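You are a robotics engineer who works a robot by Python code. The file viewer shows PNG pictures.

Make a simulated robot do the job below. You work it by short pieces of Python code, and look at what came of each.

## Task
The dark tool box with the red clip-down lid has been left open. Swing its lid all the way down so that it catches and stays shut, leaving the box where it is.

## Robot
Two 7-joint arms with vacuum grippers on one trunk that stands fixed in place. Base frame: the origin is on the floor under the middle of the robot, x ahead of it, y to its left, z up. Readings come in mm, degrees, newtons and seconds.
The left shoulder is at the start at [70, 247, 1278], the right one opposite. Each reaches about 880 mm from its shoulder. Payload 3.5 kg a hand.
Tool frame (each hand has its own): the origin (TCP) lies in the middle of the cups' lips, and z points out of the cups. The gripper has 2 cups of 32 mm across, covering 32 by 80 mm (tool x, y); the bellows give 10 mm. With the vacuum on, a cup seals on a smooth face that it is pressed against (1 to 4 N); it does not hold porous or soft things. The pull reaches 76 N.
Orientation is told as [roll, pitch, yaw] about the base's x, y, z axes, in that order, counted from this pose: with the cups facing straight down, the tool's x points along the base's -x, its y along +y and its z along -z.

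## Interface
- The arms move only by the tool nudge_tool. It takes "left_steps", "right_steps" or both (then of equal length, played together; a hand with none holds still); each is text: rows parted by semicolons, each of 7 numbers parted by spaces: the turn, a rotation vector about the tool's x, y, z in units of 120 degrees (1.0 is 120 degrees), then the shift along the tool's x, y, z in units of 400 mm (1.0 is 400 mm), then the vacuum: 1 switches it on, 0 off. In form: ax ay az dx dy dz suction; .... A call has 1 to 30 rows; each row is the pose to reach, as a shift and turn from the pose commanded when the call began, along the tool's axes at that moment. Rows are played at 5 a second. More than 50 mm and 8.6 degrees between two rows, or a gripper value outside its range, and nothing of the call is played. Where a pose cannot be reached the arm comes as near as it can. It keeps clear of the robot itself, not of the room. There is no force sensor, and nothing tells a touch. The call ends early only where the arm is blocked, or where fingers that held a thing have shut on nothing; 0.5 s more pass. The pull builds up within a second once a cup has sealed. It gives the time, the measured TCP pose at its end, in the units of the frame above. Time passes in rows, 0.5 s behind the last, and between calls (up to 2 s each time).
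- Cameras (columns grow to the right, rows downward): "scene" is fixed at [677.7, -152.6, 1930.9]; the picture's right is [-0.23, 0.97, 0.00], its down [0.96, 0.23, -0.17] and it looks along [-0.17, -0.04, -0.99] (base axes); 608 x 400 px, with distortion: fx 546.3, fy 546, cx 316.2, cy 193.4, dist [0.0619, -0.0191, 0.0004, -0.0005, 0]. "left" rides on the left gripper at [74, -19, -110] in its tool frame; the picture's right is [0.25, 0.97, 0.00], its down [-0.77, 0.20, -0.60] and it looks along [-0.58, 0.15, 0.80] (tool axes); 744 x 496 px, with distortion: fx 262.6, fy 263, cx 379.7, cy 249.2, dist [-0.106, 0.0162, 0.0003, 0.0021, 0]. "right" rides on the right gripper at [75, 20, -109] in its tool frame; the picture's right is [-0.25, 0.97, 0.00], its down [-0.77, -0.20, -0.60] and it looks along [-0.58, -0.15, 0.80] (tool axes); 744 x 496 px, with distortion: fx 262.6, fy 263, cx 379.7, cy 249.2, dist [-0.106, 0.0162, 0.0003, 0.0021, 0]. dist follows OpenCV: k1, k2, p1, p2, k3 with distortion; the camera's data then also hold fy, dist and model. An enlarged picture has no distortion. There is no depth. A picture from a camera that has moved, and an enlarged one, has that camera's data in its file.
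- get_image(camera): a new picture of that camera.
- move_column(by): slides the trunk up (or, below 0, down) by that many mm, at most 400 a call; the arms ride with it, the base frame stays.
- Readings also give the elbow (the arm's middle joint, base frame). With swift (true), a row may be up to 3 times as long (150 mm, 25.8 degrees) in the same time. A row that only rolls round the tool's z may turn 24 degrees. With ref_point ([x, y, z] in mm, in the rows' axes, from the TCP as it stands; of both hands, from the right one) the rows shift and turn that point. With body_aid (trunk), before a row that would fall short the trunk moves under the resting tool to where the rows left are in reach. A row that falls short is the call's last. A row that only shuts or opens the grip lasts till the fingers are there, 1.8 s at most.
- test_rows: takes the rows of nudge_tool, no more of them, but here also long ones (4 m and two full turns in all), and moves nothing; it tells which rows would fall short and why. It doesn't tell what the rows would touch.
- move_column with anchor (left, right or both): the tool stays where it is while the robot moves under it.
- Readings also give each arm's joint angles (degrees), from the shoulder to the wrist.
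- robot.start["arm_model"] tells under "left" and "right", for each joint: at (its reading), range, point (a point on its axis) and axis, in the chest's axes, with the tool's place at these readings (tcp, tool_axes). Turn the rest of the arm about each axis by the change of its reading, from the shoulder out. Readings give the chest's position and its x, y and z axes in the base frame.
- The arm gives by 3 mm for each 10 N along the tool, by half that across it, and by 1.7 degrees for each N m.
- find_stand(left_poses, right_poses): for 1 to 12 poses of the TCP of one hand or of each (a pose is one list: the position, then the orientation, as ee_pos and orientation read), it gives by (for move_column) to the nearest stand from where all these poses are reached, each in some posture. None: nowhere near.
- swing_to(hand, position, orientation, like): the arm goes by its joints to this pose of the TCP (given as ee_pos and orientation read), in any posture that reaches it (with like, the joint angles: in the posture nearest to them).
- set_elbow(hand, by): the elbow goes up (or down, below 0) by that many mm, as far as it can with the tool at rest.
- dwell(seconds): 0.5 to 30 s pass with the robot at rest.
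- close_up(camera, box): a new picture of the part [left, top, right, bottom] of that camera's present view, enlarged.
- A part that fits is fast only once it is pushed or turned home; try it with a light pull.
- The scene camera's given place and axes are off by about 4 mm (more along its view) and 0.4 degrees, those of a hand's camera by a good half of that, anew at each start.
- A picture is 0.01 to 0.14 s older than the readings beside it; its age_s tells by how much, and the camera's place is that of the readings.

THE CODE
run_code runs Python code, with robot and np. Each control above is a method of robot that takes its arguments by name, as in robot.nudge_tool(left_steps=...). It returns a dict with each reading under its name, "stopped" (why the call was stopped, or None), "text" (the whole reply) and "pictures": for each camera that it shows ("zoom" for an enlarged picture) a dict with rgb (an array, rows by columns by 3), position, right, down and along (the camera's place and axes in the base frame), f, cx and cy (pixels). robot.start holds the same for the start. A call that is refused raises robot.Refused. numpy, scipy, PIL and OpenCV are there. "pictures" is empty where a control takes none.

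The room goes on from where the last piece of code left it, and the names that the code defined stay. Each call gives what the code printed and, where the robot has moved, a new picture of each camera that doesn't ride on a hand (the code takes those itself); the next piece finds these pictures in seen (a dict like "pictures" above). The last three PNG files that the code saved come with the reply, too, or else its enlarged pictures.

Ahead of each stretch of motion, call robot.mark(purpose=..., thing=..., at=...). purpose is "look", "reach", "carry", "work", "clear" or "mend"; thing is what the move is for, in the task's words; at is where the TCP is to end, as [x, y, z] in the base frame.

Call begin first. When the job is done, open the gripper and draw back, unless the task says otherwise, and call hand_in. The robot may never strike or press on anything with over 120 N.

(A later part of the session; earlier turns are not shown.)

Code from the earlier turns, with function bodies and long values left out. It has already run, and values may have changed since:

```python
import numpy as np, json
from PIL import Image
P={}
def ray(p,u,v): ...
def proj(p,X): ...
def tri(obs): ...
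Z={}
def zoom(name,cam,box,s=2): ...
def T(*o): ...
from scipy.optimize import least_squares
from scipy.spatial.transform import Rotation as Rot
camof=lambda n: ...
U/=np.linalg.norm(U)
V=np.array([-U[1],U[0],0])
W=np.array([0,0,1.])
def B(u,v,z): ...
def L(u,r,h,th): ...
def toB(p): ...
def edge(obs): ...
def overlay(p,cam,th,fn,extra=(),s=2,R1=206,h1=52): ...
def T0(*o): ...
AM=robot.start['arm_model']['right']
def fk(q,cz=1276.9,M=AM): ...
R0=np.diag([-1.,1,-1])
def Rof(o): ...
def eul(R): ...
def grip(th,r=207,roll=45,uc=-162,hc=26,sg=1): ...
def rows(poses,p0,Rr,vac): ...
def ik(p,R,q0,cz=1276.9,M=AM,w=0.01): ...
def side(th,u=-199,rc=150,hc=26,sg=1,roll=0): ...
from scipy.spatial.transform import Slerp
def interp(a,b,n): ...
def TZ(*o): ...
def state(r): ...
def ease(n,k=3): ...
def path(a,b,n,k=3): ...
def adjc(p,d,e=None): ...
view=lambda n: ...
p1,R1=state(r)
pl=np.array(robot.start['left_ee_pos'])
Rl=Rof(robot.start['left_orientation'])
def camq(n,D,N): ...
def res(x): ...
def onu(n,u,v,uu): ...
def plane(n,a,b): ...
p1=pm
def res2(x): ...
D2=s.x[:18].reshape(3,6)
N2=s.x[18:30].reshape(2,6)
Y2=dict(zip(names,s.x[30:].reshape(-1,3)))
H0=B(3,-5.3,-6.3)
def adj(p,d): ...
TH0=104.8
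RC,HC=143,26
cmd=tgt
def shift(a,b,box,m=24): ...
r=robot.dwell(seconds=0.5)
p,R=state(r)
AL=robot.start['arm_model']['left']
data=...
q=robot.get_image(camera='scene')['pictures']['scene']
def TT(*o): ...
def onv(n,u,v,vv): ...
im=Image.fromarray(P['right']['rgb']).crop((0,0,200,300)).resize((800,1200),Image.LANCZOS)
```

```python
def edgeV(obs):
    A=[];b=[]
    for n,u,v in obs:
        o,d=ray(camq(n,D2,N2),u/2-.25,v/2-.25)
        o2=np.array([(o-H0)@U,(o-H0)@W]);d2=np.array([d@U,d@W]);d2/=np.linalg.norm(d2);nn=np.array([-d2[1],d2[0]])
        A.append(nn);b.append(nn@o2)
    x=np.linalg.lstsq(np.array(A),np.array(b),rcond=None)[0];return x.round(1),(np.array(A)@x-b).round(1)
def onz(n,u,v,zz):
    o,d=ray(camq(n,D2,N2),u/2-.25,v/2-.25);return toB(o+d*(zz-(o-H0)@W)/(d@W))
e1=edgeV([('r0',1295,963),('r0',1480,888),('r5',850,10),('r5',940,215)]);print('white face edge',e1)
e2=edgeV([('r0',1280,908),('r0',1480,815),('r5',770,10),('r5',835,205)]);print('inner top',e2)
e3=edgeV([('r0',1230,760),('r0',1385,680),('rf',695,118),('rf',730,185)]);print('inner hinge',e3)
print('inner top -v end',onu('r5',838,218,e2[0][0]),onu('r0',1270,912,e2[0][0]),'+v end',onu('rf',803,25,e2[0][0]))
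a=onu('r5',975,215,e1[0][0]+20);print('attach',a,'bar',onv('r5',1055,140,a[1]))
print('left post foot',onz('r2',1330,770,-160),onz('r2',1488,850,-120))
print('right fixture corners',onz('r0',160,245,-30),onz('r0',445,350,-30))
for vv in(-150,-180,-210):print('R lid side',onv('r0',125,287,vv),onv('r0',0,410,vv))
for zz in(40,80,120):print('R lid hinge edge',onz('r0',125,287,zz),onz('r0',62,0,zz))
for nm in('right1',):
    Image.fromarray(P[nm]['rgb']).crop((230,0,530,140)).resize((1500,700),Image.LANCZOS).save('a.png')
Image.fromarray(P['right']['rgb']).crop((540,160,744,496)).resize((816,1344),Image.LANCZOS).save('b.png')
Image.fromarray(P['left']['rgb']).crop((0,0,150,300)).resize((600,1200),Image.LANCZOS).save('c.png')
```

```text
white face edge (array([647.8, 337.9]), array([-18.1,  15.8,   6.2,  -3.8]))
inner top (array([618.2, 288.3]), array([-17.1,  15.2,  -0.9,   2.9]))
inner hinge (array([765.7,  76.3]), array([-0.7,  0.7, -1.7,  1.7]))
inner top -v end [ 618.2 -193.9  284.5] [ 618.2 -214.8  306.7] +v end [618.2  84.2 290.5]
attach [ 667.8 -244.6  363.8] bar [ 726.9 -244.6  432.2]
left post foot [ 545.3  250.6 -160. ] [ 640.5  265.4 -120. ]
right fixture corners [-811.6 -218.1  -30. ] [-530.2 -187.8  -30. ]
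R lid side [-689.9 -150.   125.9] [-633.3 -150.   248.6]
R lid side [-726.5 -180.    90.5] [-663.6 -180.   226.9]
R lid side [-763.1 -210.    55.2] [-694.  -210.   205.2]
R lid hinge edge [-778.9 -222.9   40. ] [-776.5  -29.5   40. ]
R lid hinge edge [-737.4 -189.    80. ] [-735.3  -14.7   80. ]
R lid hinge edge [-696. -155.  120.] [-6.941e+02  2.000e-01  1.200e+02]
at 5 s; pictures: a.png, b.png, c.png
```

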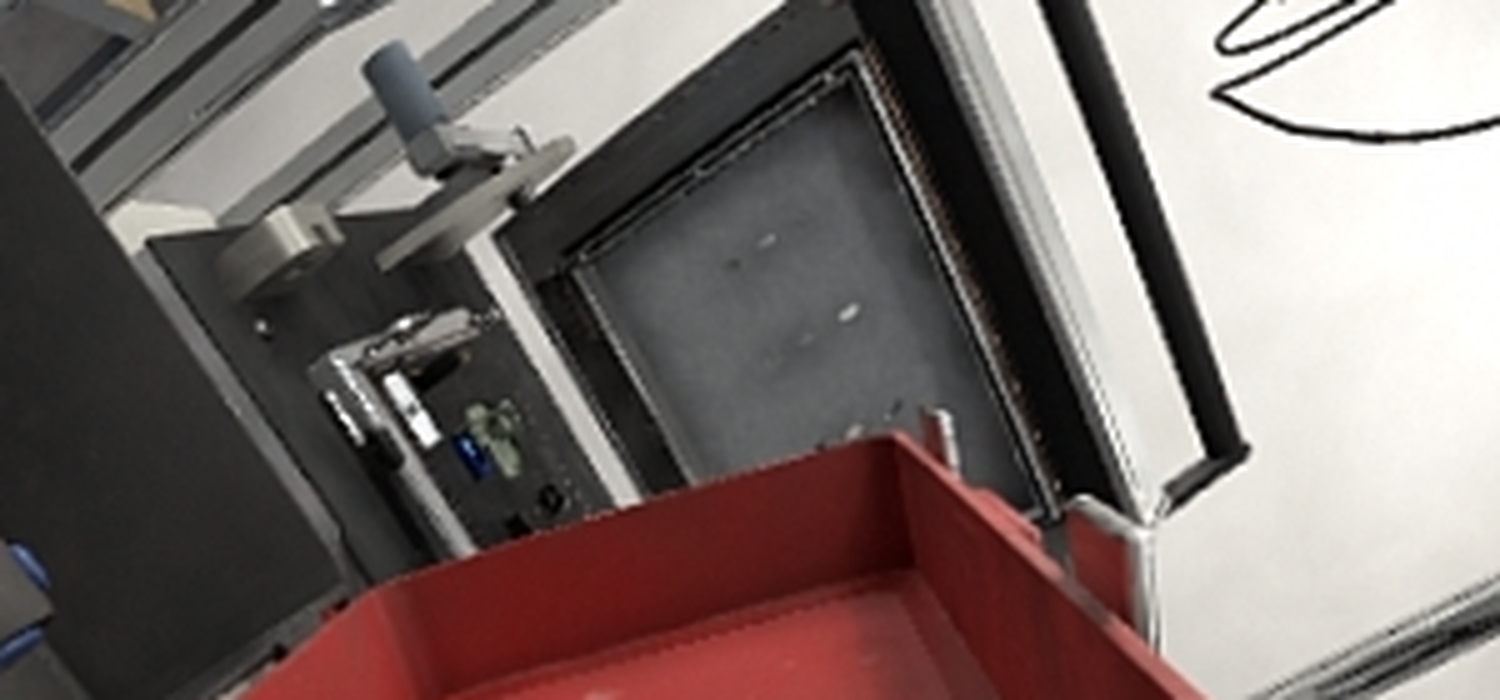

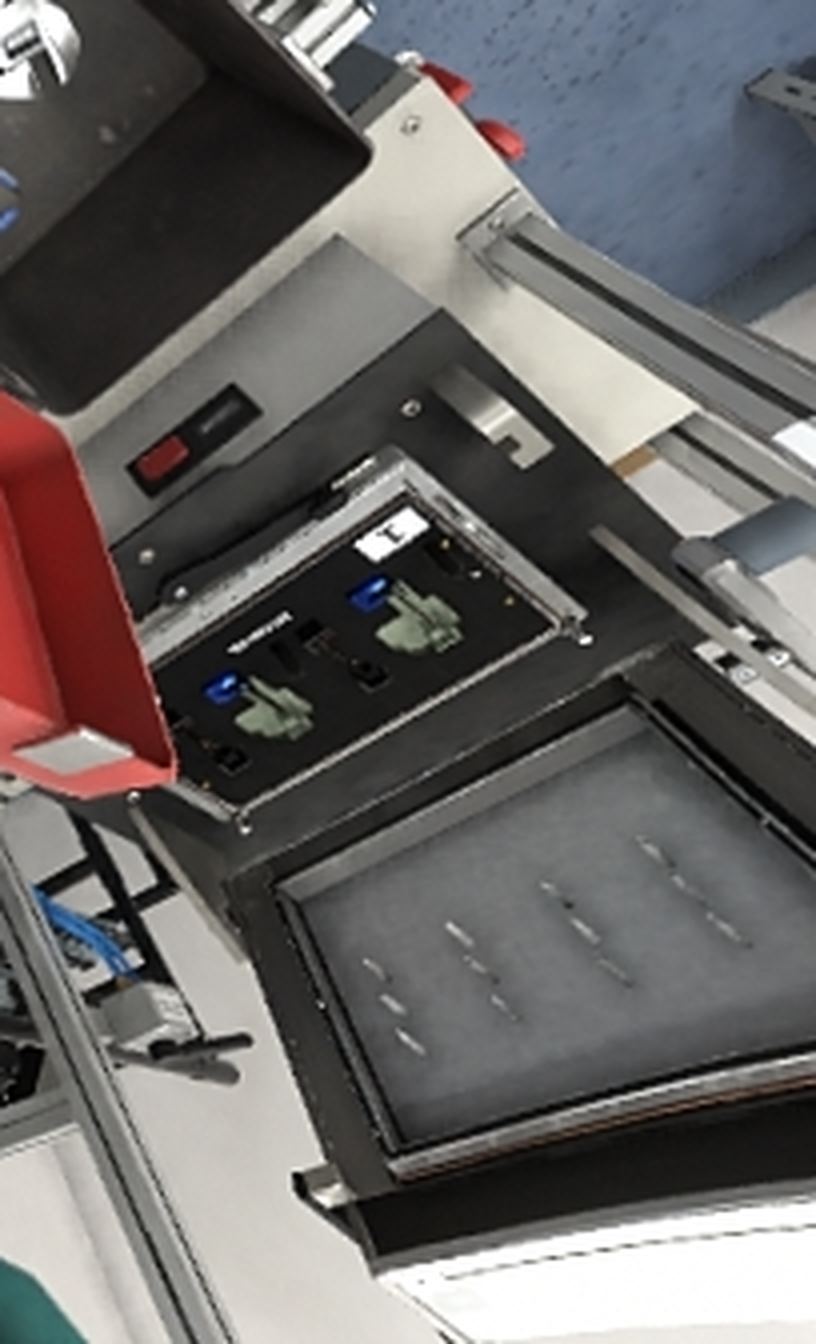

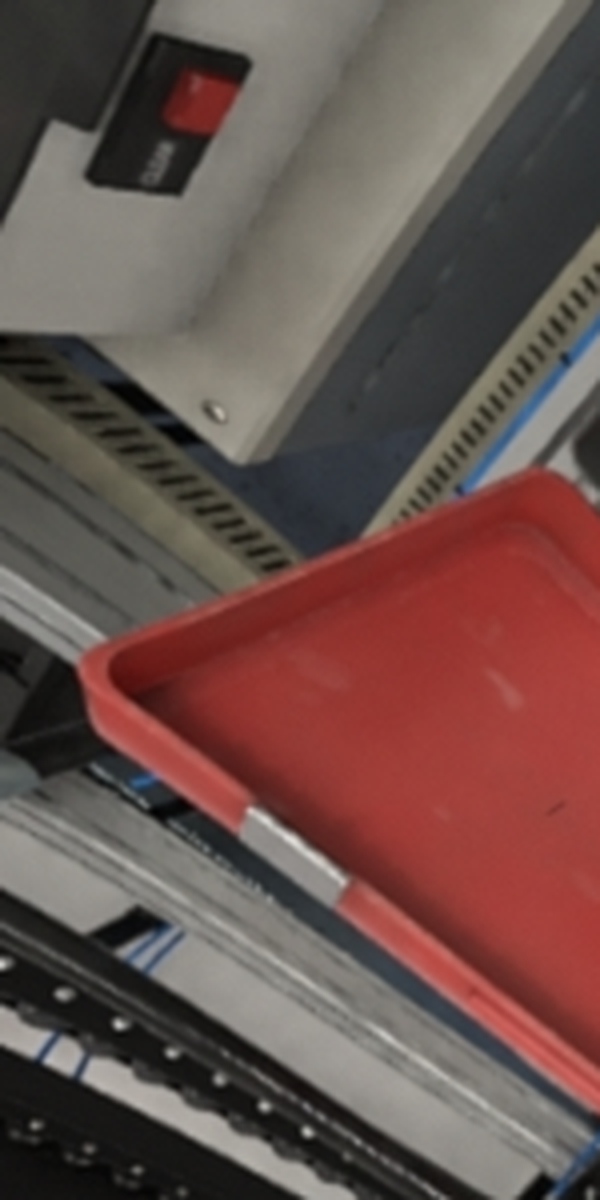

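```python
def untilt(p,R,c,A):
    A=np.array(A);return A@(p-np.array(c))+[0.7,-0.9,1276.9],Rot.from_matrix(A@R).as_matrix()
for t,ql,qr,c,A in data[1:]:
    qr=np.array(qr)
    # effective compensation as seen on the left arm
    a0,b0,_=fk(np.array(data[0][1]),1276.9,AL);a,b,_=fk(np.array(ql),1276.9,AL)
    Rc=b@b0.T;pd=Rc@(cmd[0]-a0)+a;Rd=Rot.from_matrix(Rc@cmd[1]).as_matrix()
    print(t,'aim untilted',pd.round(1),untilt(*cmd,c,A)[0].round(1))
    for dq in(-9,-6,-3,0,3,6):
        q0=qr+np.array([1,0,-1,0,0,0,-.7])*dq
        q,e=ik(pd,Rd,q0);print('  actual-aim',(qr-q).round(1),'elbow aim',fk(q)[2][3].round(),'actual',fk(qr)[2][3].round())
for t,ql,qr,c,A in data:
    a,b,pp=fk(np.array(qr));w=np.array(c)+(pp-[0.7,-0.9,1276.9])@np.array(A)
    print(t,[toB(w[i]).round().tolist() for i in(1,3,4,5)])
print(r.keys(),r['stopped'])
```

```text
5.0 aim untilted [ 608.3 -449.2 1058.1] [ 611.3 -438.2 1060.3]
  actual-aim [ 2.  -1.7 -4.3 -1.2 -2.2  1.6  2.5] elbow aim [ 241. -562. 1249.] actual [ 249. -558. 1254.]
  actual-aim [ 1.6 -1.2 -2.8 -0.9 -1.1  0.9  1.9] elbow aim [ 243. -561. 1250.] actual [ 249. -558. 1254.]
  actual-aim [ 1.1 -0.7 -1.5 -0.5 -0.1  0.3  1.2] elbow aim [ 246. -559. 1251.] actual [ 249. -558. 1254.]
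  actual-aim [ 0.7 -0.2 -0.2 -0.2  0.9 -0.3  0.7] elbow aim [ 248. -558. 1252.] actual [ 249. -558. 1254.]
  actual-aim [ 0.4  0.3  1.   0.1  1.8 -1.   0.1] elbow aim [ 250. -557. 1252.] actual [ 249. -558. 1254.]
  actual-aim [ 0.1  0.7  2.2  0.4  2.7 -1.6 -0.4] elbow aim [ 252. -556. 1253.] actual [ 249. -558. 1254.]
5.5 aim untilted [ 602.4 -422.9 1062.3] [ 613.4 -417.7 1063.2]
  actual-aim [-0.8 -2.1 -3.7 -6.5 -2.7  1.1  4.1] elbow aim [ 237. -565. 1268.] actual [ 246. -560. 1266.]
  actual-aim [-1.4 -1.4 -2.1 -6.2 -1.5  0.4  3.5] elbow aim [ 240. -564. 1270.] actual [ 246. -560. 1266.]
  actual-aim [-1.9 -0.8 -0.7 -5.9 -0.4 -0.2  2.8] elbow aim [ 242. -562. 1271.] actual [ 246. -560. 1266.]
  actual-aim [-2.3 -0.2  0.6 -5.7  0.7 -0.7  2.3] elbow aim [ 245. -561. 1273.] actual [ 246. -560. 1266.]
  actual-aim [-2.6  0.3  1.9 -5.4  1.7 -1.3  1.7] elbow aim [ 248. -559. 1274.] actual [ 246. -560. 1266.]
  actual-aim [-2.9  0.9  3.1 -5.2  2.7 -1.9  1.2] elbow aim [ 250. -558. 1275.] actual [ 246. -560. 1266.]
3.5 [[-428.0, 470.0, 355.0], [-547.0, 133.0, 327.0], [-490.0, -19.0, 126.0], [-423.0, -56.0, 140.0]]
5.0 [[-450.0, 450.0, 352.0], [-540.0, 104.0, 322.0], [-462.0, -38.0, 121.0], [-392.0, -70.0, 131.0]]
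5.5 [[-468.0, 435.0, 350.0], [-562.0, 90.0, 327.0], [-481.0, -42.0, 121.0], [-410.0, -75.0, 125.0]]
dict_keys(['stopped', 'text', 't', 'left_ee_pos', 'left_orientation', 'left_joint angles', 'left_elbow', 'right_ee_pos', 'right_orientation', 'right_joint angles', 'right_elbow', 'trunk travel left (down, up)', 'chest position', 'chest axes', 'pictures']) None
at 5 s; pictures: none, as the robot has not moved
```

```python
for c in['left','right','scene']:
    q=robot.get_image(camera=c)['pictures'][c];P[c+'3']=q;print(c,q['age_s'],q['position'])
Z['ra']=P['right2'];Z['rb']=P['right3']
def wallz(n,pp,RR,a,b):
    q=adjc(Z[n],D2[2]);out=[]
    for u,v in(a,b):
        o,d=ray(q,u/2-.25,v/2-.25);o=RR.T@(o-pp);d=RR.T@d;out.append((o,d/d[2]))
    k=np.linalg.norm(out[0][1]-out[1][1]);return k,out[0][0]
k0,o0=wallz('rf',p1,R1,(365,458),(957,298));Lw=k0*((-200-toB(p1)[0])+8-o0[2]);print('len',Lw,o0)
for n,pp,oo,a,b in[('ra',[611.9,-473,1053.4],[89.9,15.8,-45.3],(291,486),(1027,296)),('rb',r['right_ee_pos'],r['right_orientation'],(313,413),(1081,325))]:
    k,o=wallz(n,np.array(pp),Rof(oo),a,b);print(n,'wall z in tool',Lw/k+o0[2]-8,o)
# velocity: picture (older) against readings
qs=adjc(P['scene'],D2[0])
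print('cup',shift(P['scene']['rgb'],P['scene3']['rgb'],(494,108,522,136)),'by readings',proj(qs,np.array(r['left_ee_pos'])+Rof(r['left_orientation'])@[0,-24,-20])-proj(qs,pl+Rl@[0,-24,-20]))
def coledges(im,row):
    g=im[row-1:row+2].astype(float).mean((0,2));x=np.arange(370,520);dark=x[g[370:520]<55]
    out=[]
    for e,sgn in((dark.min(),-1),(dark.max(),1)):
        seg=g[e-3:e+4];lo_,hi_=seg.min(),seg.max();f=(hi_-seg)/(hi_-lo_);out.append(e+3.5-f.sum() if sgn<0 else e-3.5+f.sum())
    return np.round(out,2)
for row in(3,15,30):print(row,[coledges(P[k]['rgb'],row) for k in('scene','scene2','scene3')])
for row in(3,):
    for e,(x0,y0) in zip(coledges(P['scene']['rgb'],row),[(388,53),(458,60)]):
        o,d=ray(qs,x0,y0);f=o+d*(320-o[2])/d[2];o,d=ray(qs,e,row);t=((f-o)[:2]@d[:2])/(d[:2]@d[:2]);X_=o+d*t
        for tt,ql,qr,c,A in data:
            w=lambda X_:np.array(c)+np.array(A).T@(X_-[0.7,-0.9,1276.9])
            a,b=proj(qs,[w(X_),w(X_-[0,0,50])]);print(X_.round(),tt,round(a[0]+(row-a[1])*(b[0]-a[0])/(b[1]-a[1]),2))
zoom('s10','scene',[70,110,430,400]);
```

```text
left 0.022 [ 375.8    9.9 1443.6]
right 0.035 [ 481.2 -517.1 1081. ]
scene 0.061 [ 677.7 -152.6 1930.9]
len 206.89921432703522 [  71.84955572   16.77385775 -110.56143753]
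ra wall z in tool -2.2238825075078665 [  70.56547959   15.67404604 -110.07501249]
rb wall z in tool 4.626050863666421 [  70.12111655   16.99510481 -108.2812467 ]
cup (-5.0, -6.5, 0.84) by readings [[-3.50456431 -8.07424265]]
3 [array([398.55, 494.96]), array([394.69, 488.95]), array([389.5 , 482.19])]
15 [array([395.24, 480.74]), array([391.96, 482.11]), array([387.42, 476.22])]
30 [array([390.49, 477.74]), array([388.01, 473.49]), array([384.69, 469.25])]
[ -58. -116.  618.] 3.5 398.56
[ -58. -116.  618.] 5.0 393.08
[ -58. -116.  618.] 5.5 388.59
[-82. 112. 666.] 3.5 494.96
[-82. 112. 666.] 5.0 488.06
[-82. 112. 666.] 5.5 482.75
s10 (397, 608, 3) {'f': 752.6, 'cx': 393.2, 'cy': 114.7}
at 5 s; pictures: s10.png
```

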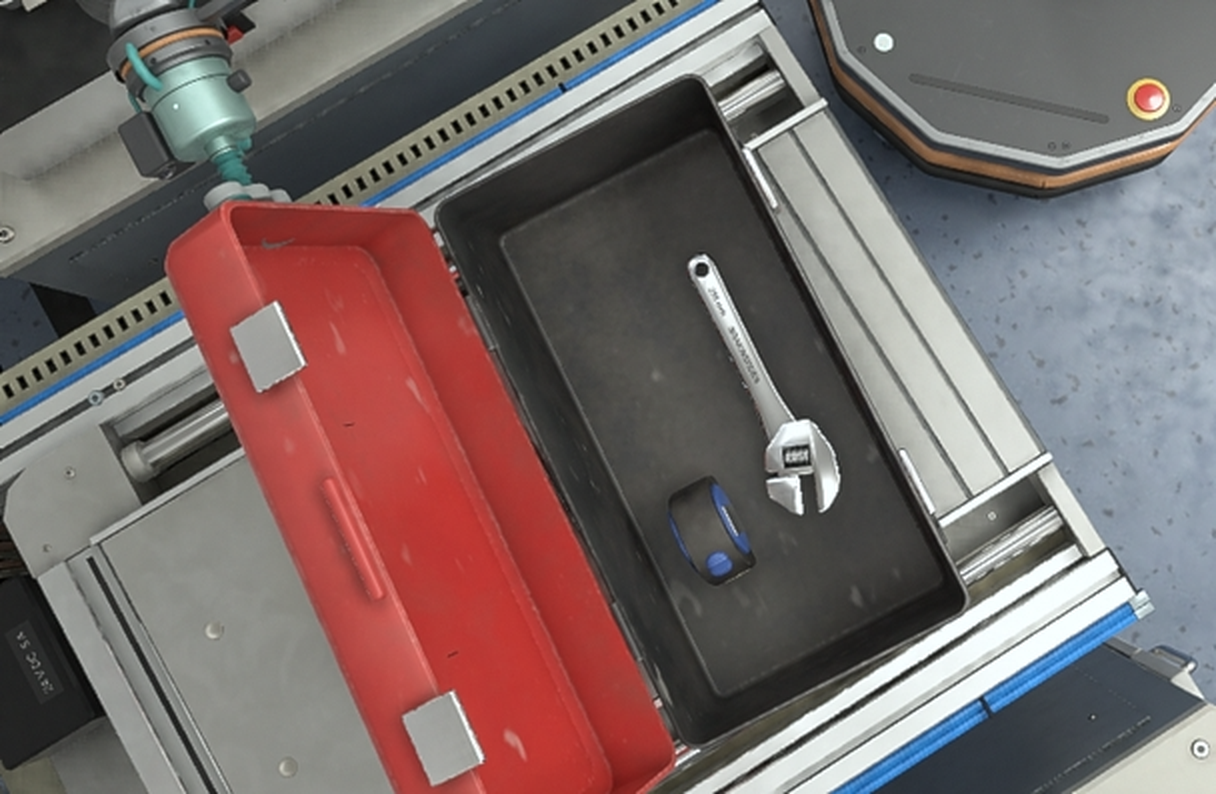

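```python
def report(r,cmd):
    p,R=state(r);print('t',r['t'],'stopped',r['stopped'],'| tcp',toB(p),'aim',toB(cmd[0]),'rot err',Rot.from_matrix(cmd[1].T@R).as_rotvec(degrees=True).round(2),'| chest',r['chest position'],r['chest axes'][2],'| elbow',toB(np.array(r['right_elbow'])),'| left',r['left_ee_pos'],'| q',r['right_joint angles'])
tgt=side(TH0,-222,RC,HC)
robot.mark(purpose='mend',thing='red lid of the tool box',at=[float(x) for x in tgt[0].round()])
r=robot.nudge_tool(right_steps=rows([side(TH0,-207,RC,HC),tgt],cmd[0],cmd[1],0));cmd=tgt
print(r['text']);report(r,cmd)
for c in['left','right','scene']:
    P[c+'4']=robot.get_image(camera=c)['pictures'][c]
overlay(P['right4'],3,TH0,'o1.png',R1=208);overlay(P['scene4'],0,TH0,'o2.png',R1=208)
```

```text
t: 6.4
left_ee_pos: [455.4, 30.4, 1336.5]
left_orientation: [0.3, 0.0, 0.1]
left_joint angles: [155.0, 2.6, 54.3, 91.7, 56.7, -64.0, -2.7]
left_elbow: [237.4, 236.2, 1593.2]
right_ee_pos: [588.0, -483.6, 1054.3]
right_orientation: [90.1, 14.9, -45.6]
right_joint angles: [86.5, 66.3, 33.5, 67.6, -68.9, -30.6, 35.5]
right_elbow: [225.4, -569.0, 1241.9]
right joints allow a turn about the tool's z of: [150.0, -210.0]
trunk travel left (down, up): [-774.0, 66.0]
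chest position: [-1.9, -5.1, 1276.3]
chest axes: [[1.0, 0.0014, 0.0012], [-0.0014, 1.0, 0.0038], [-0.0012, -0.0038, 1.0]]
t 6.4 stopped None | tcp [-225.8  -61.9  132.1] aim [-222.   -61.7  131.6] rot err [-0.16 -0.24  0.1 ] | chest [-1.9, -5.1, 1276.3] [-0.0012, -0.0038, 1.0] | elbow [-543.8  132.1  319.7] | left [455.4, 30.4, 1336.5] | q [86.5, 66.3, 33.5, 67.6, -68.9, -30.6, 35.5]
at 7 s; pictures: scene, o1.png, o2.png
```

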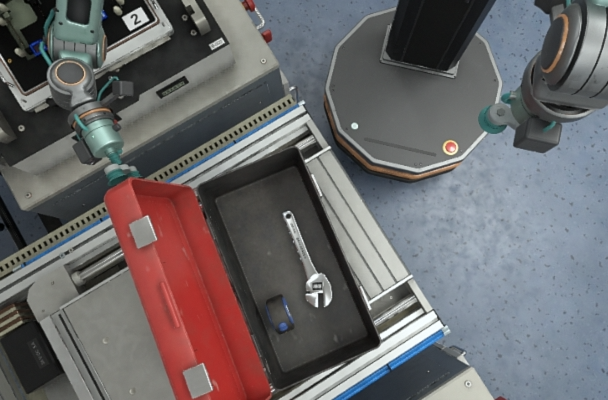

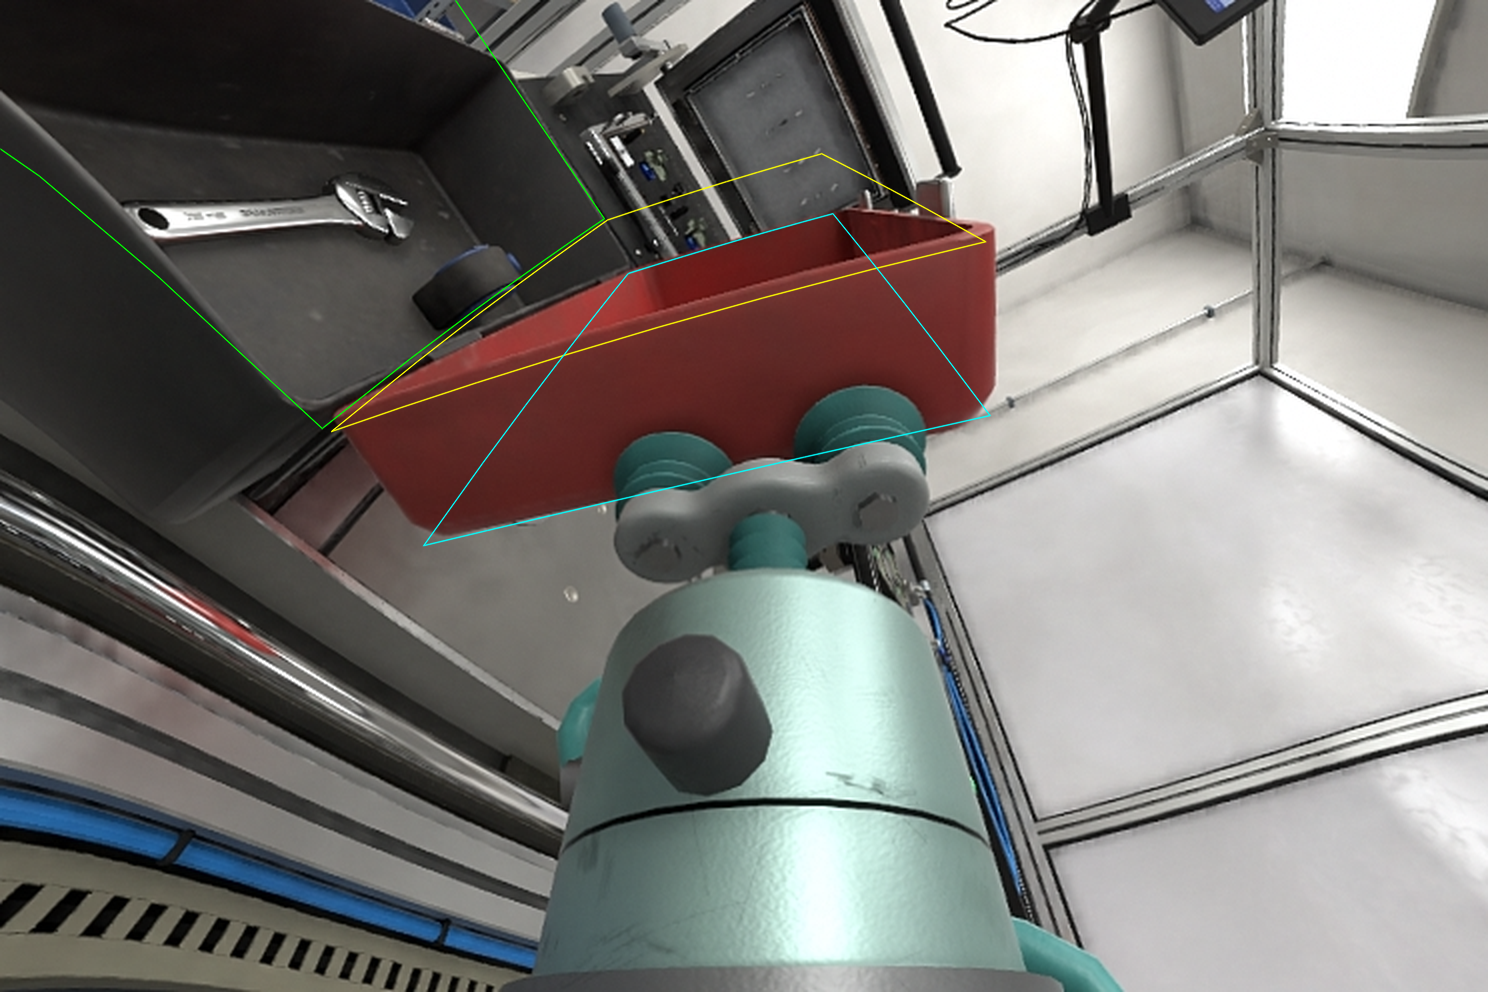

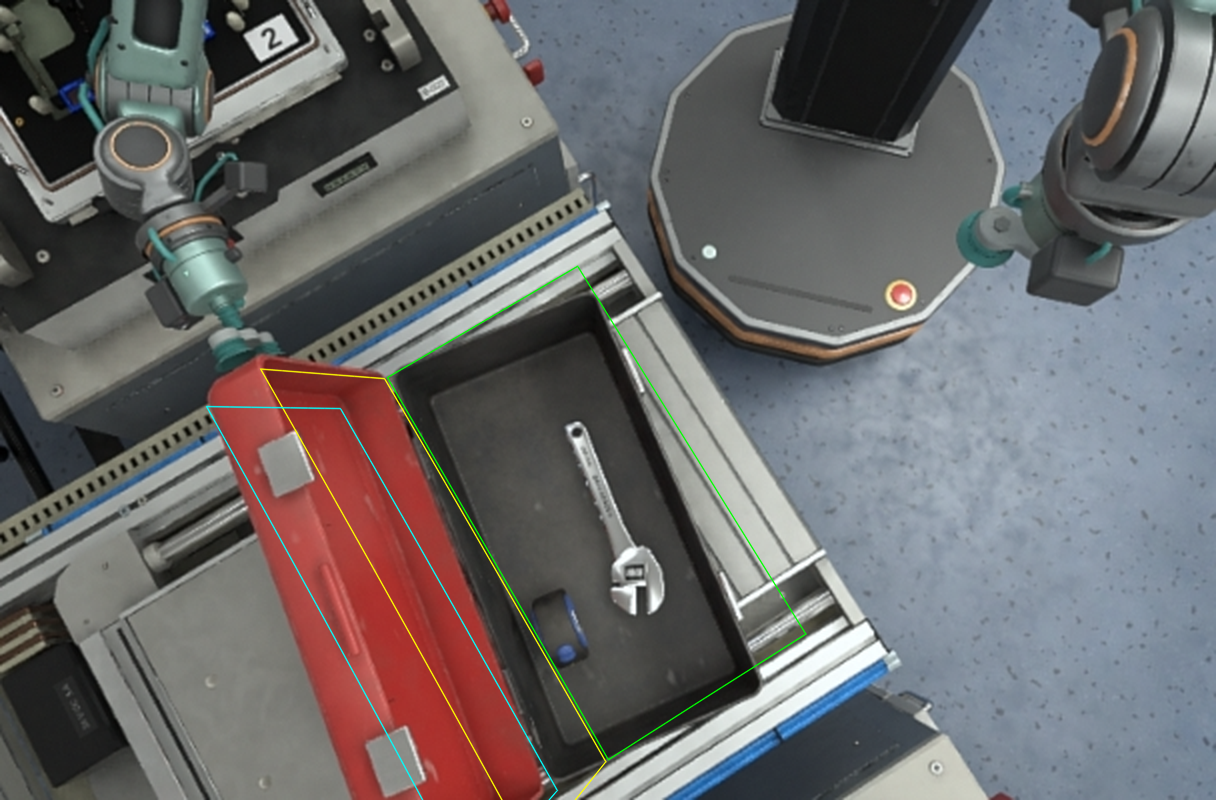

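```python
r=robot.dwell(seconds=0.8);report(r,cmd)
for c in['left','right','scene']:
    P[c+'5']=robot.get_image(camera=c)['pictures'][c]
print('cup',shift(P['scene']['rgb'],P['scene5']['rgb'],(494,108,522,136)),P['scene5']['age_s'])
overlay(P['right5'],3,TH0,'o1.png',R1=208)
zoom('s11','scene',[70,110,430,400]);
zoom('l6','left',[0,20,380,340]);
```

```text
t 7.3 stopped None | tcp [-222.5  -61.8  134.7] aim [-222.   -61.7  131.6] rot err [-0.09 -0.34  0.1 ] | chest [0.6, 0.5, 1276.0] [0.0004, 0.0004, 1.0] | elbow [-541.6  130.3  317.3] | left [458.0, 33.3, 1334.6] | q [85.8, 66.1, 33.9, 67.1, -69.3, -30.6, 36.0]
cup (-4.75, -0.25, 0.85) 0.081
s11 (397, 608, 3) {'f': 752.6, 'cx': 393.2, 'cy': 114.7}
l6 (500, 744, 3) {'f': 340.3, 'cx': 607.1, 'cy': 357.1}
at 7 s; pictures: scene, o1.png, s11.png, l6.png
```

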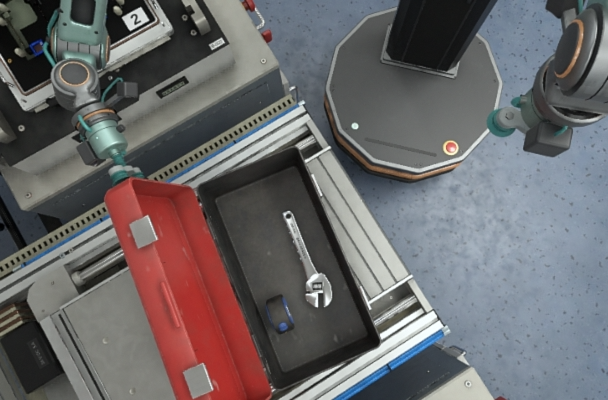

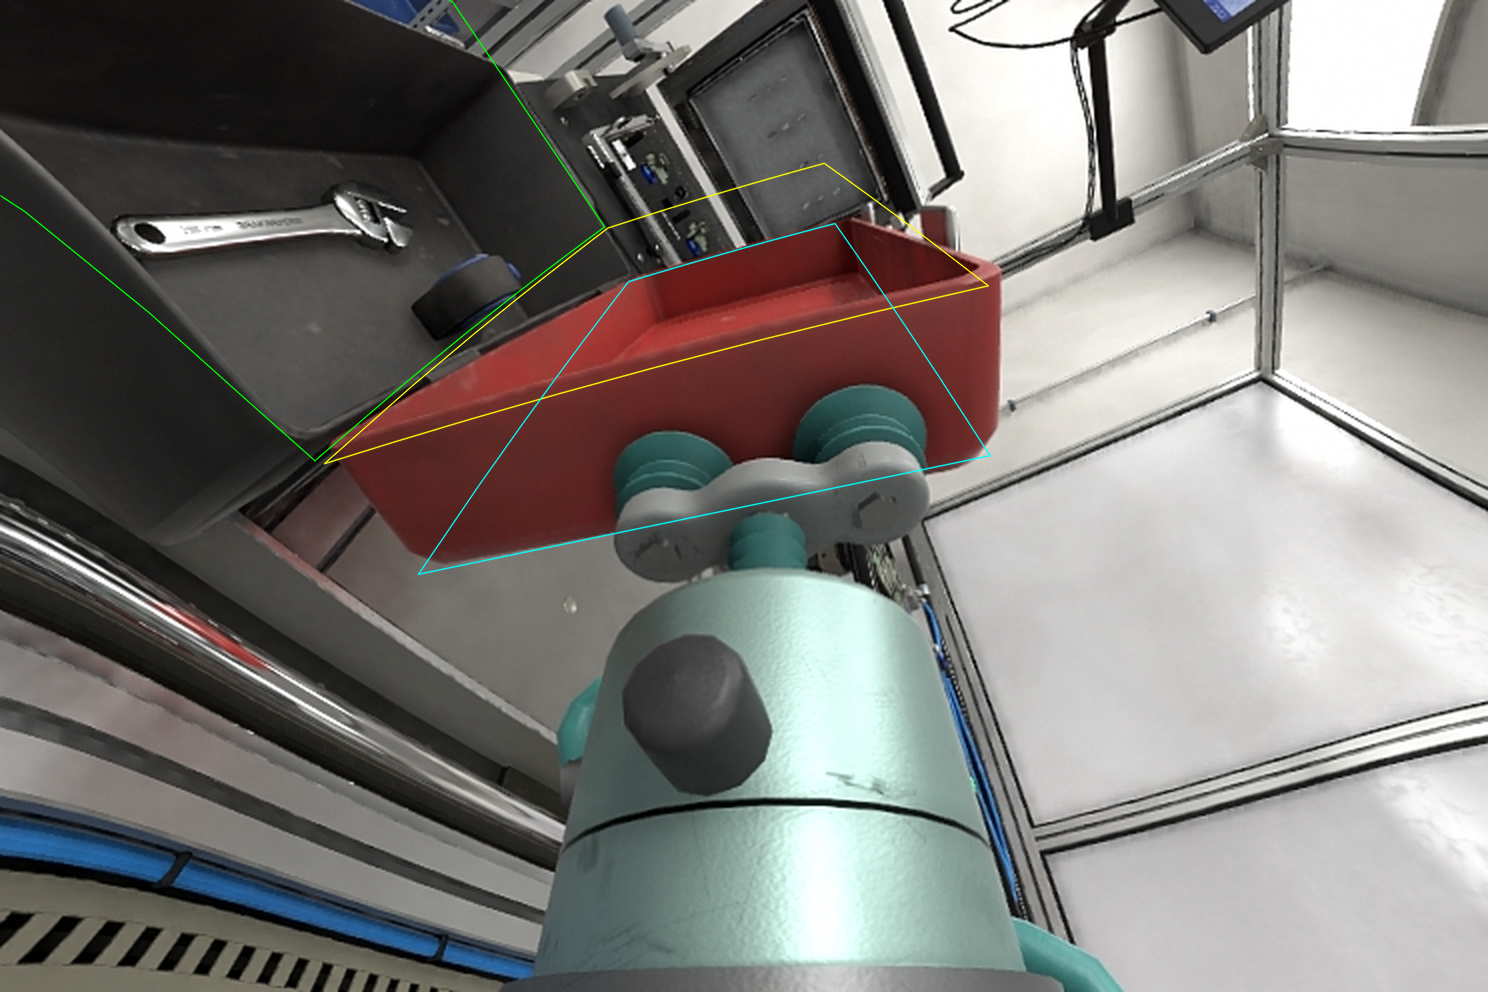

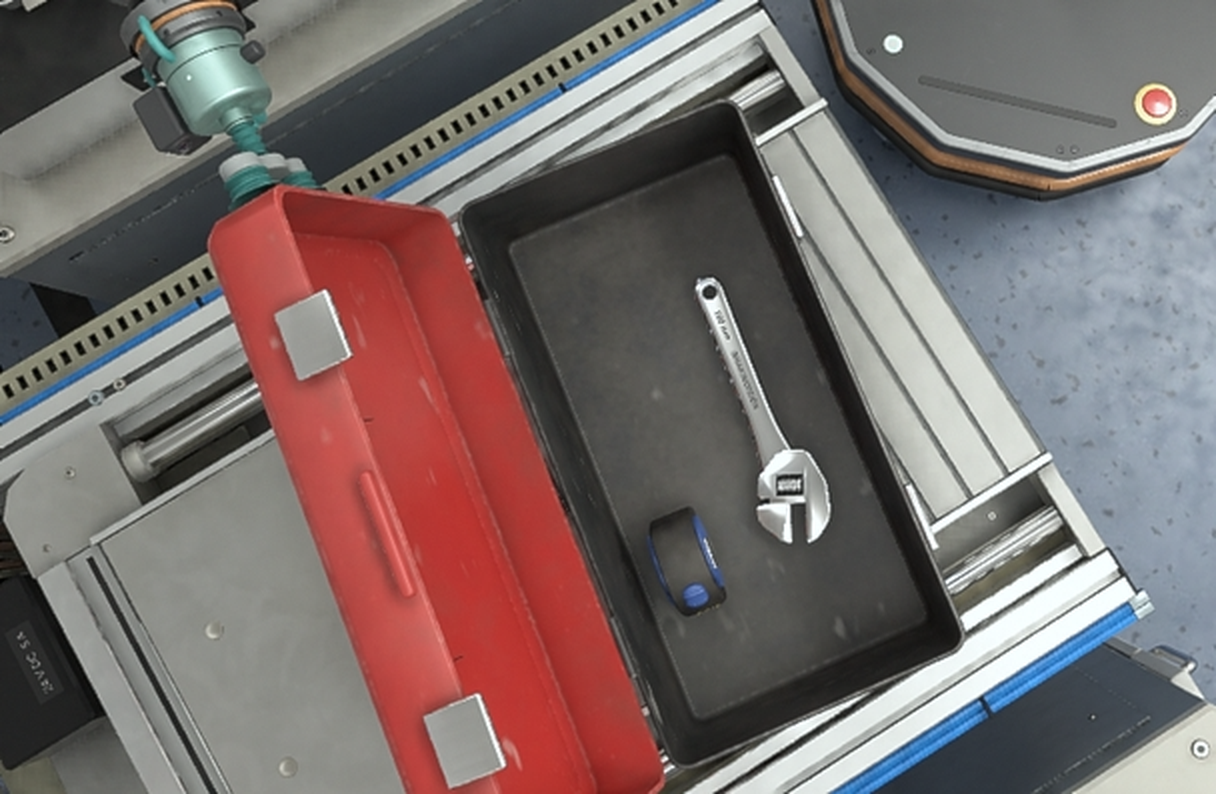

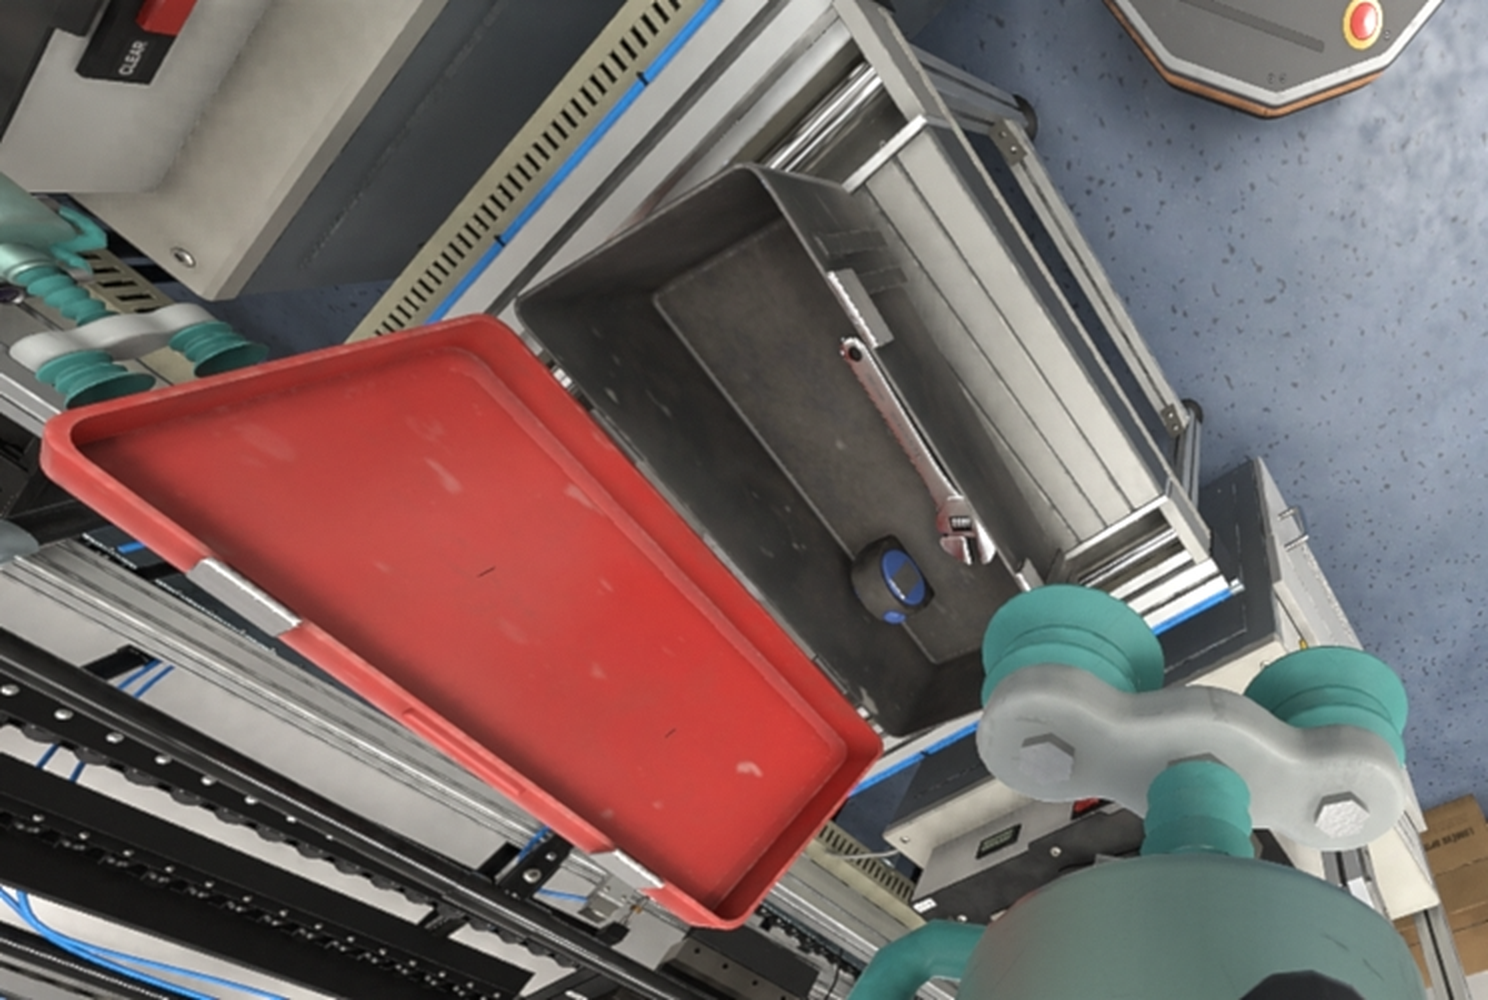

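```python
H00=H0.copy();U0=U.copy();V0=V.copy()
CEN=B(0,105,0)
def fitbox(obs,full=False):
    def tf(x,X_):
        R=Rot.from_rotvec(np.radians(x[2]*W+(x[3]*U0+x[4]*V0 if full else 0))).as_matrix()
        return CEN+R@(X_-CEN)+x[0]*U0+x[1]*V0+(x[5]*W if full else 0)
    def f(x):
        rr=[]
        for k,n,u,v in obs:
            o,d=ray(camq(n,D2,N2),u/2-.25,v/2-.25);e=tf(x,Y2[k] if isinstance(k,str) else k)-o;rr+=list(e-d*(e@d))
        return rr
    s=least_squares(f,np.zeros(6 if full else 3));print('du dv yaw',s.x.round(1),'rms',np.sqrt(np.mean(s.fun**2)).round(2));return s.x,lambda X_:tf(s.x,X_)
obs=[('rimFA','s11',733,100),('rimBA','s11',461,208),('rimFB','s11',961,648),('rimBB','s11',680,766),('hole','s11',709,291),('cA1','s11',328,290),('cA2','s11',352,356),('cA3','s11',275,313),('cA4','s11',299,380),('cB1','s11',479,694),('cB2','s11',505,768),('cB3','s11',424,716),('cB4','s11',451,790),('keepA1','s11',776,176),('keepA2','s11',799,237),('keepB1','s11',910,485),('keepB2','s11',935,548),
('rimFA','l6',745,164),('rimBA','l6',516,303),('hole','l6',853,352),('cA1','l6',207,559),('cA2','l6',300,622),('cB1','l6',616,848),('cB2','l6',665,887),('mark1','l6',487,573),('mark2','l6',670,733)]
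x,tf=fitbox(obs,True);x,tf=fitbox(obs)
for nm,X_ in[('tape',B(50,52,-100)),('wrench',B(10,140,-115)),('rimBA',Y2['rimBA']),('rimBB',Y2['rimBB']),('rimFA',Y2['rimFA']),('rimFB',Y2['rimFB'])]:print(nm,toB(X_),toB(tf(X_)),np.linalg.norm(tf(X_)-X_).round(1))
print('tape button then',onz('s3',628,352,-65),'now',onz('s11',695,597,-65))
```

```text
du dv yaw [ 10.5 -25.1  -8.5   0.3   0.4  -0.8] rms 1.14
du dv yaw [ 10.8 -25.1  -8.4] rms 1.24
tape [  50.   52. -100.] [  52.5   20.2 -100. ] 31.9
wrench [  10.  140. -115.] [  25.8  113.1 -115. ] 31.2
rimBA [-196.3    5.8   -0.7] [-197.8   10.3   -0.7] 4.7
rimBB [195.    5.1  -0.9] [189.2 -47.3  -0.9] 52.7
rimFA [-195.3  204.1   -0.4] [-168.1  206.3   -0.4] 27.4
rimFB [194.8 204.7  -0.6] [218.  150.2  -0.6] 59.2
tape button then [102.8  64.4 -65. ] now [105.8   9.6 -65. ]
at 7 s; pictures: none, as the robot has not moved
```

```python
from scipy.optimize import minimize
xb=x.copy();yaw=np.radians(xb[2]);R2=np.array([[np.cos(yaw),-np.sin(yaw)],[np.sin(yaw),np.cos(yaw)]])
c2=np.array([0,105.]);icr=np.linalg.solve(np.eye(2)-R2,c2+xb[:2]-R2@c2);print('pivot',icr)
def sim(up,kind):
    st=np.array([xb[0],xb[1],yaw])
    if kind=='uni':S=np.array([(a,b) for a in np.linspace(-150,150,7) for b in np.linspace(-90,90,5)])
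    else:S=np.array([(a,b) for a in(-kind,kind) for b in(-97,97)])
    w=1+S[:,0]*8/np.mean(S[:,0]**2)+S[:,1]*(-35)/np.mean(S[:,1]**2)
    for i in range(200):
        Rm=np.array([[np.cos(st[2]),-np.sin(st[2])],[np.sin(st[2]),np.cos(st[2])]]);pc=Rm@[up,100]
        if st[1]+pc[1]>=100:break
        pw=c2+st[:2]+pc-icr;vp=np.array([-pw[1],pw[0]]);vp/=np.linalg.norm(vp);Sw=S@Rm.T-pc
        om=minimize(lambda o:np.sum(w*np.sqrt(np.sum((vp+o[0]/100*np.c_[-Sw[:,1],Sw[:,0]])**2,1)+1e-4)),[0]).x[0]/100
        st+=np.r_[vp+om*np.array([pc[1],-pc[0]]),om]
    return np.r_[st[:2],np.degrees(st[2])].round(1)
for up in(-40,0,30,60,90):print(up,[sim(up,k) for k in('uni',158,195)])
def tilted(az,tilt,roll=0):
    # tool leaning 'tilt' deg from straight down towards horizontal direction az (deg, base); camera on the near side
    return Rot.from_euler('z',az,degrees=True).as_matrix()@Rot.from_euler('y',-tilt,degrees=True).as_matrix()@R0@Rot.from_euler('z',roll,degrees=True).as_matrix()
AZ0=np.degrees(np.arctan2(-V0[1],-V0[0]));print(AZ0)
lcmd=(pl.copy(),Rof([0,0,0]))
for tl in(10,15,20,25,30):
    a=(tf(B(30,170,60)),tilted(AZ0+xb[2],tl));b=(tf(B(30,170,-20)),a[1]);c=(B(30,185,-20),tilted(AZ0,tl))
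    print(tl,a[0].round(),robot.test_rows(left_steps=rows(interp(lcmd,a,8)+interp(a,b,3)+interp(b,c,3),*lcmd,0))['text'])
```

```text
pivot [-166.48963282   18.6424885 ]
-40 [array([-2.6, -0.8, -1.4]), array([-5. , -1.7, -2.8]), array([-7.1, -2.4, -4. ])]
0 [array([0.2, 0.4, 0.3]), array([-1.6,  0.4, -0.7]), array([-3.8,  0.5, -2. ])]
30 [array([ 1.5, -0.1,  1. ]), array([-0.9,  0.6, -0.3]), array([-2.4,  1. , -1.2])]
60 [array([ 2.6, -1.4,  1.5]), array([-0.4,  0.4, -0.2]), array([-1.7,  1.2, -1. ])]
90 [array([ 3.5, -2.8,  2.2]), array([-0.4,  0.6,  0. ]), array([-1.6,  1.8, -0.7])]
-45.35078872200945
10 [ 642. -146.  982.] left hand would fall short: row 8, 9, 10, 11, 12, 13 (row 8: joint 2 at its end (1 is at the shoulder); short by 47.0 mm and 5.0 degrees; another posture of the arm reaches the last pose; with body_aid the robot looks for a place from which the rows are in reach)
15 [ 642. -146.  982.] left hand would fall short: row 8, 9, 10, 11, 12 (row 8: joint 2 at its end (1 is at the shoulder); short by 9.0 mm and 1.0 degrees; another posture of the arm reaches the last pose; with body_aid the robot looks for a place from which the rows are in reach)
20 [ 642. -146.  982.] every row is in reach
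25 [ 642. -146.  982.] every row is in reach
30 [ 642. -146.  982.] every row is in reach
at 7 s; pictures: scene
```

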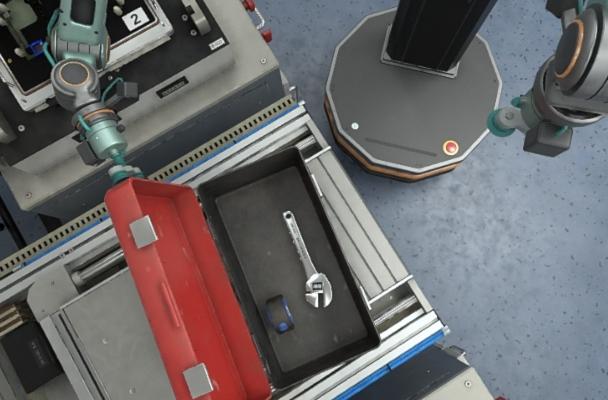

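```python
from scipy.interpolate import PchipInterpolator,CubicSpline
def curve(Pts,ts,s): return PchipInterpolator(ts,np.array(Pts))(s)
def slerp(Ra,Rb,s): return Slerp([0,1],Rot.from_matrix([Ra,Rb]))(np.clip(s,0,1)).as_matrix()
def boxtf(f):
    # f=1: present pose, f=0: first pose
    c=B(icr[0],icr[1],0);R=Rot.from_euler('z',xb[2]*f,degrees=True).as_matrix();return lambda X_:c+R@(X_-c)
TL=23;UP=25
Ra=tilted(AZ0+xb[2],TL)
wp=[lcmd[0],tf(B(UP,163,70)),tf(B(UP,162,-2)),tf(B(UP,168,-18))]
d=np.r_[0,np.cumsum(np.linalg.norm(np.diff(wp,axis=0),axis=1))]
v=np.array([1,2,3,3,3,3,3,3,3,3,2.7,2.3,1.8,1.3,.9,.6]);sL=np.cumsum(v)/v.sum()
LP=[(curve(wp,d/d[-1],t),slerp(lcmd[1],Ra,t/0.8)) for t in sL]
LP+=[(tf(B(UP,177,-18)),Ra)]
for f in(0.97,0.8,0.6,0.4,0.22,0.08,0.0):LP.append((boxtf(f)(B(UP,183,-18)),tilted(AZ0+xb[2]*f,TL)))
Rv=tilted(AZ0,0)
wpR=[cmd[0],B(-240,-100,150),B(-222,-138,168),B(-168,-138,170)]
sR=ease(20,4)
RP=[(curve(wpR,[0,.35,.68,1],t),slerp(cmd[1],Rv,t)) for t in sR];RP+=[RP[-1]]*(len(LP)-len(RP))
def steps(PP,c):
    PP=[c]+PP;return max(np.linalg.norm(b[0]-a[0]) for a,b in zip(PP,PP[1:])).round(1),max(np.degrees(Rot.from_matrix(a[1].T@b[1]).magnitude()) for a,b in zip(PP,PP[1:])).round(1)
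print(len(LP),steps(LP,lcmd),steps(RP,cmd))
print(robot.test_rows(left_steps=rows(LP,*lcmd,0),right_steps=rows(RP,*cmd,0))['text'])
A_=np.linspace(0,2*np.pi,16,endpoint=False)
def ring(rad,z,y=0):return np.c_[rad*np.cos(A_),y+rad*np.sin(A_),np.full(16,z)]
def gpts(hand):
    yc=20 if hand=='right' else -19
    return np.vstack([ring(rad,z,y) for y in(-24,24) for rad,z in((16,0),(14,-12),(14,-22),(14,-33))]+[ring(34,z) for z in(-62,-90)]+[ring(44,z) for z in(-125,-160,-190)]+[[(x_,y_,z_) for x_ in(55,95) for y_ in(yc-20,yc+20) for z_ in(-100,-145)]]+[[(x_,y_,z_) for x_ in(-65,-35) for y_ in(-22,22) for z_ in(-55,-115)]])
def lidclear(pose,th,hand,f=0):
    G=pose[0]+gpts(hand)@pose[1].T;inv=boxtf(-f);G=np.array([inv(g) for g in G])-H0;t=np.radians(th)
    u,vv,z=G@U,G@V,G@W;rr=vv*np.cos(t)+z*np.sin(t);h=-vv*np.sin(t)+z*np.cos(t)
    q=np.c_[np.abs(u)-200,np.abs(rr-106)-103,np.abs(h-29)-29];return (np.linalg.norm(np.maximum(q,0),axis=1)+np.minimum(q.max(1),0)).min().round(1)
q=np.array(r['right_joint angles'])
for i,ps_ in enumerate(RP[:20]):
    q,e=ik(*ps_,q);pp=fk(q)[2];print(i,toB(ps_[0]),'clear',lidclear(ps_,TH0,'right',1),lidclear(ps_,TH0,'right',0),'elbow',toB(pp[3]).round(),'wrist',toB(pp[5]).round(),q.round(),round(e,1))
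```

```text
24 (np.float64(51.3), np.float64(6.0)) (np.float64(11.4), np.float64(5.4))
every row is in reach
0 [-223.5  -63.3  132.4] clear 7.2 22.6 elbow [-540.  131.  319.] wrist [-414.  -64.  137.] [ 87.  66.  33.  67. -68. -32.  36.] 0.0
1 [-226.3  -66.5  133.9] clear 8.2 23.6 elbow [-543.  131.  330.] wrist [-416.  -68.  147.] [ 91.  67.  30.  68. -65. -33.  35.] 0.0
2 [-230.1  -71.6  136.2] clear 8.8 24.6 elbow [-546.  131.  345.] wrist [-418.  -75.  162.] [ 97.  67.  25.  69. -61. -35.  34.] 0.0
3 [-234.1  -78.4  139.3] clear 8.5 24.9 elbow [-545.  131.  364.] wrist [-419.  -83.  183.] [105.  66.  18.  70. -56. -37.  32.] 0.0
4 [-237.   -85.2  142.3] clear 7.2 24.3 elbow [-540.  130.  384.] wrist [-417.  -92.  202.] [111.  65.  12.  70. -52. -38.  32.] 0.0
5 [-238.9  -91.7  145.5] clear 5.1 22.8 elbow [-531.  130.  402.] wrist [-413.  -99.  222.] [116.  62.   6.  70. -48. -39.  31.] 0.0
6 [-239.9  -97.6  148.6] clear 3.2 20.5 elbow [-520.  129.  420.] wrist [-406. -106.  241.] [120.  59.   1.  69. -45. -41.  31.] 0.0
7 [-239.8 -103.1  151.9] clear 0.8 17.2 elbow [-506.  129.  436.] wrist [-396. -113.  259.] [123.  56.  -2.  69. -43. -42.  32.] 0.0
8 [-238.2 -109.7  155.7] clear 0.5 13.2 elbow [-490.  129.  449.] wrist [-384. -120.  277.] [124.  53.  -5.  68. -40. -43.  32.] 0.0
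9 [-235.4 -117.2  159.7] clear 3.3 10.0 elbow [-472.  130.  460.] wrist [-370. -127.  294.] [124.  49.  -7.  66. -38. -45.  33.] 0.0
10 [-231.7 -124.8  163.5] clear 8.9 8.9 elbow [-453.  130.  467.] wrist [-353. -135.  310.] [124.  46.  -8.  63. -35. -47.  34.] 0.0
11 [-227.2 -131.8  166.4] clear 14.2 11.0 elbow [-433.  131.  472.] wrist [-334. -141.  323.] [123.  43.  -9.  60. -33. -50.  35.] 0.0
12 [-222.3 -137.7  168. ] clear 18.7 15.4 elbow [-413.  132.  474.] wrist [-314. -146.  334.] [122.  39. -10.  58. -31. -52.  36.] 0.0
13 [-216.3 -141.6  168.6] clear 21.5 19.2 elbow [-392.  134.  474.] wrist [-293. -149.  342.] [121.  36. -11.  55. -29. -55.  36.] 0.0
14 [-208.2 -143.5  169.1] clear 22.1 21.0 elbow [-370.  136.  474.] wrist [-268. -150.  349.] [119.  32. -12.  53. -27. -57.  37.] 0.0
15 [-198.3 -143.5  169.5] clear 20.8 21.2 elbow [-348.  140.  472.] wrist [-242. -148.  354.] [118.  29. -14.  51. -25. -59.  38.] 0.0
16 [-187.  -142.1  169.8] clear 17.6 19.4 elbow [-326.  145.  468.] wrist [-213. -145.  358.] [116.  25. -15.  48. -23. -62.  39.] 0.0
17 [-177.7 -140.3  170. ] clear 14.3 17.4 elbow [-309.  149.  463.] wrist [-191. -142.  360.] [114.  23. -16.  46. -22. -64.  39.] 0.0
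18 [-171.3 -138.8  170. ] clear 12.0 15.9 elbow [-298.  152.  459.] wrist [-176. -139.  360.] [113.  21. -16.  44. -21. -66.  39.] 0.0
19 [-168. -138.  170.] clear 10.8 15.3 elbow [-293.  153.  456.] wrist [-168. -138.  360.] [113.  20. -17.  43. -20. -67.  40.] 0.0
at 7 s; pictures: scene
```

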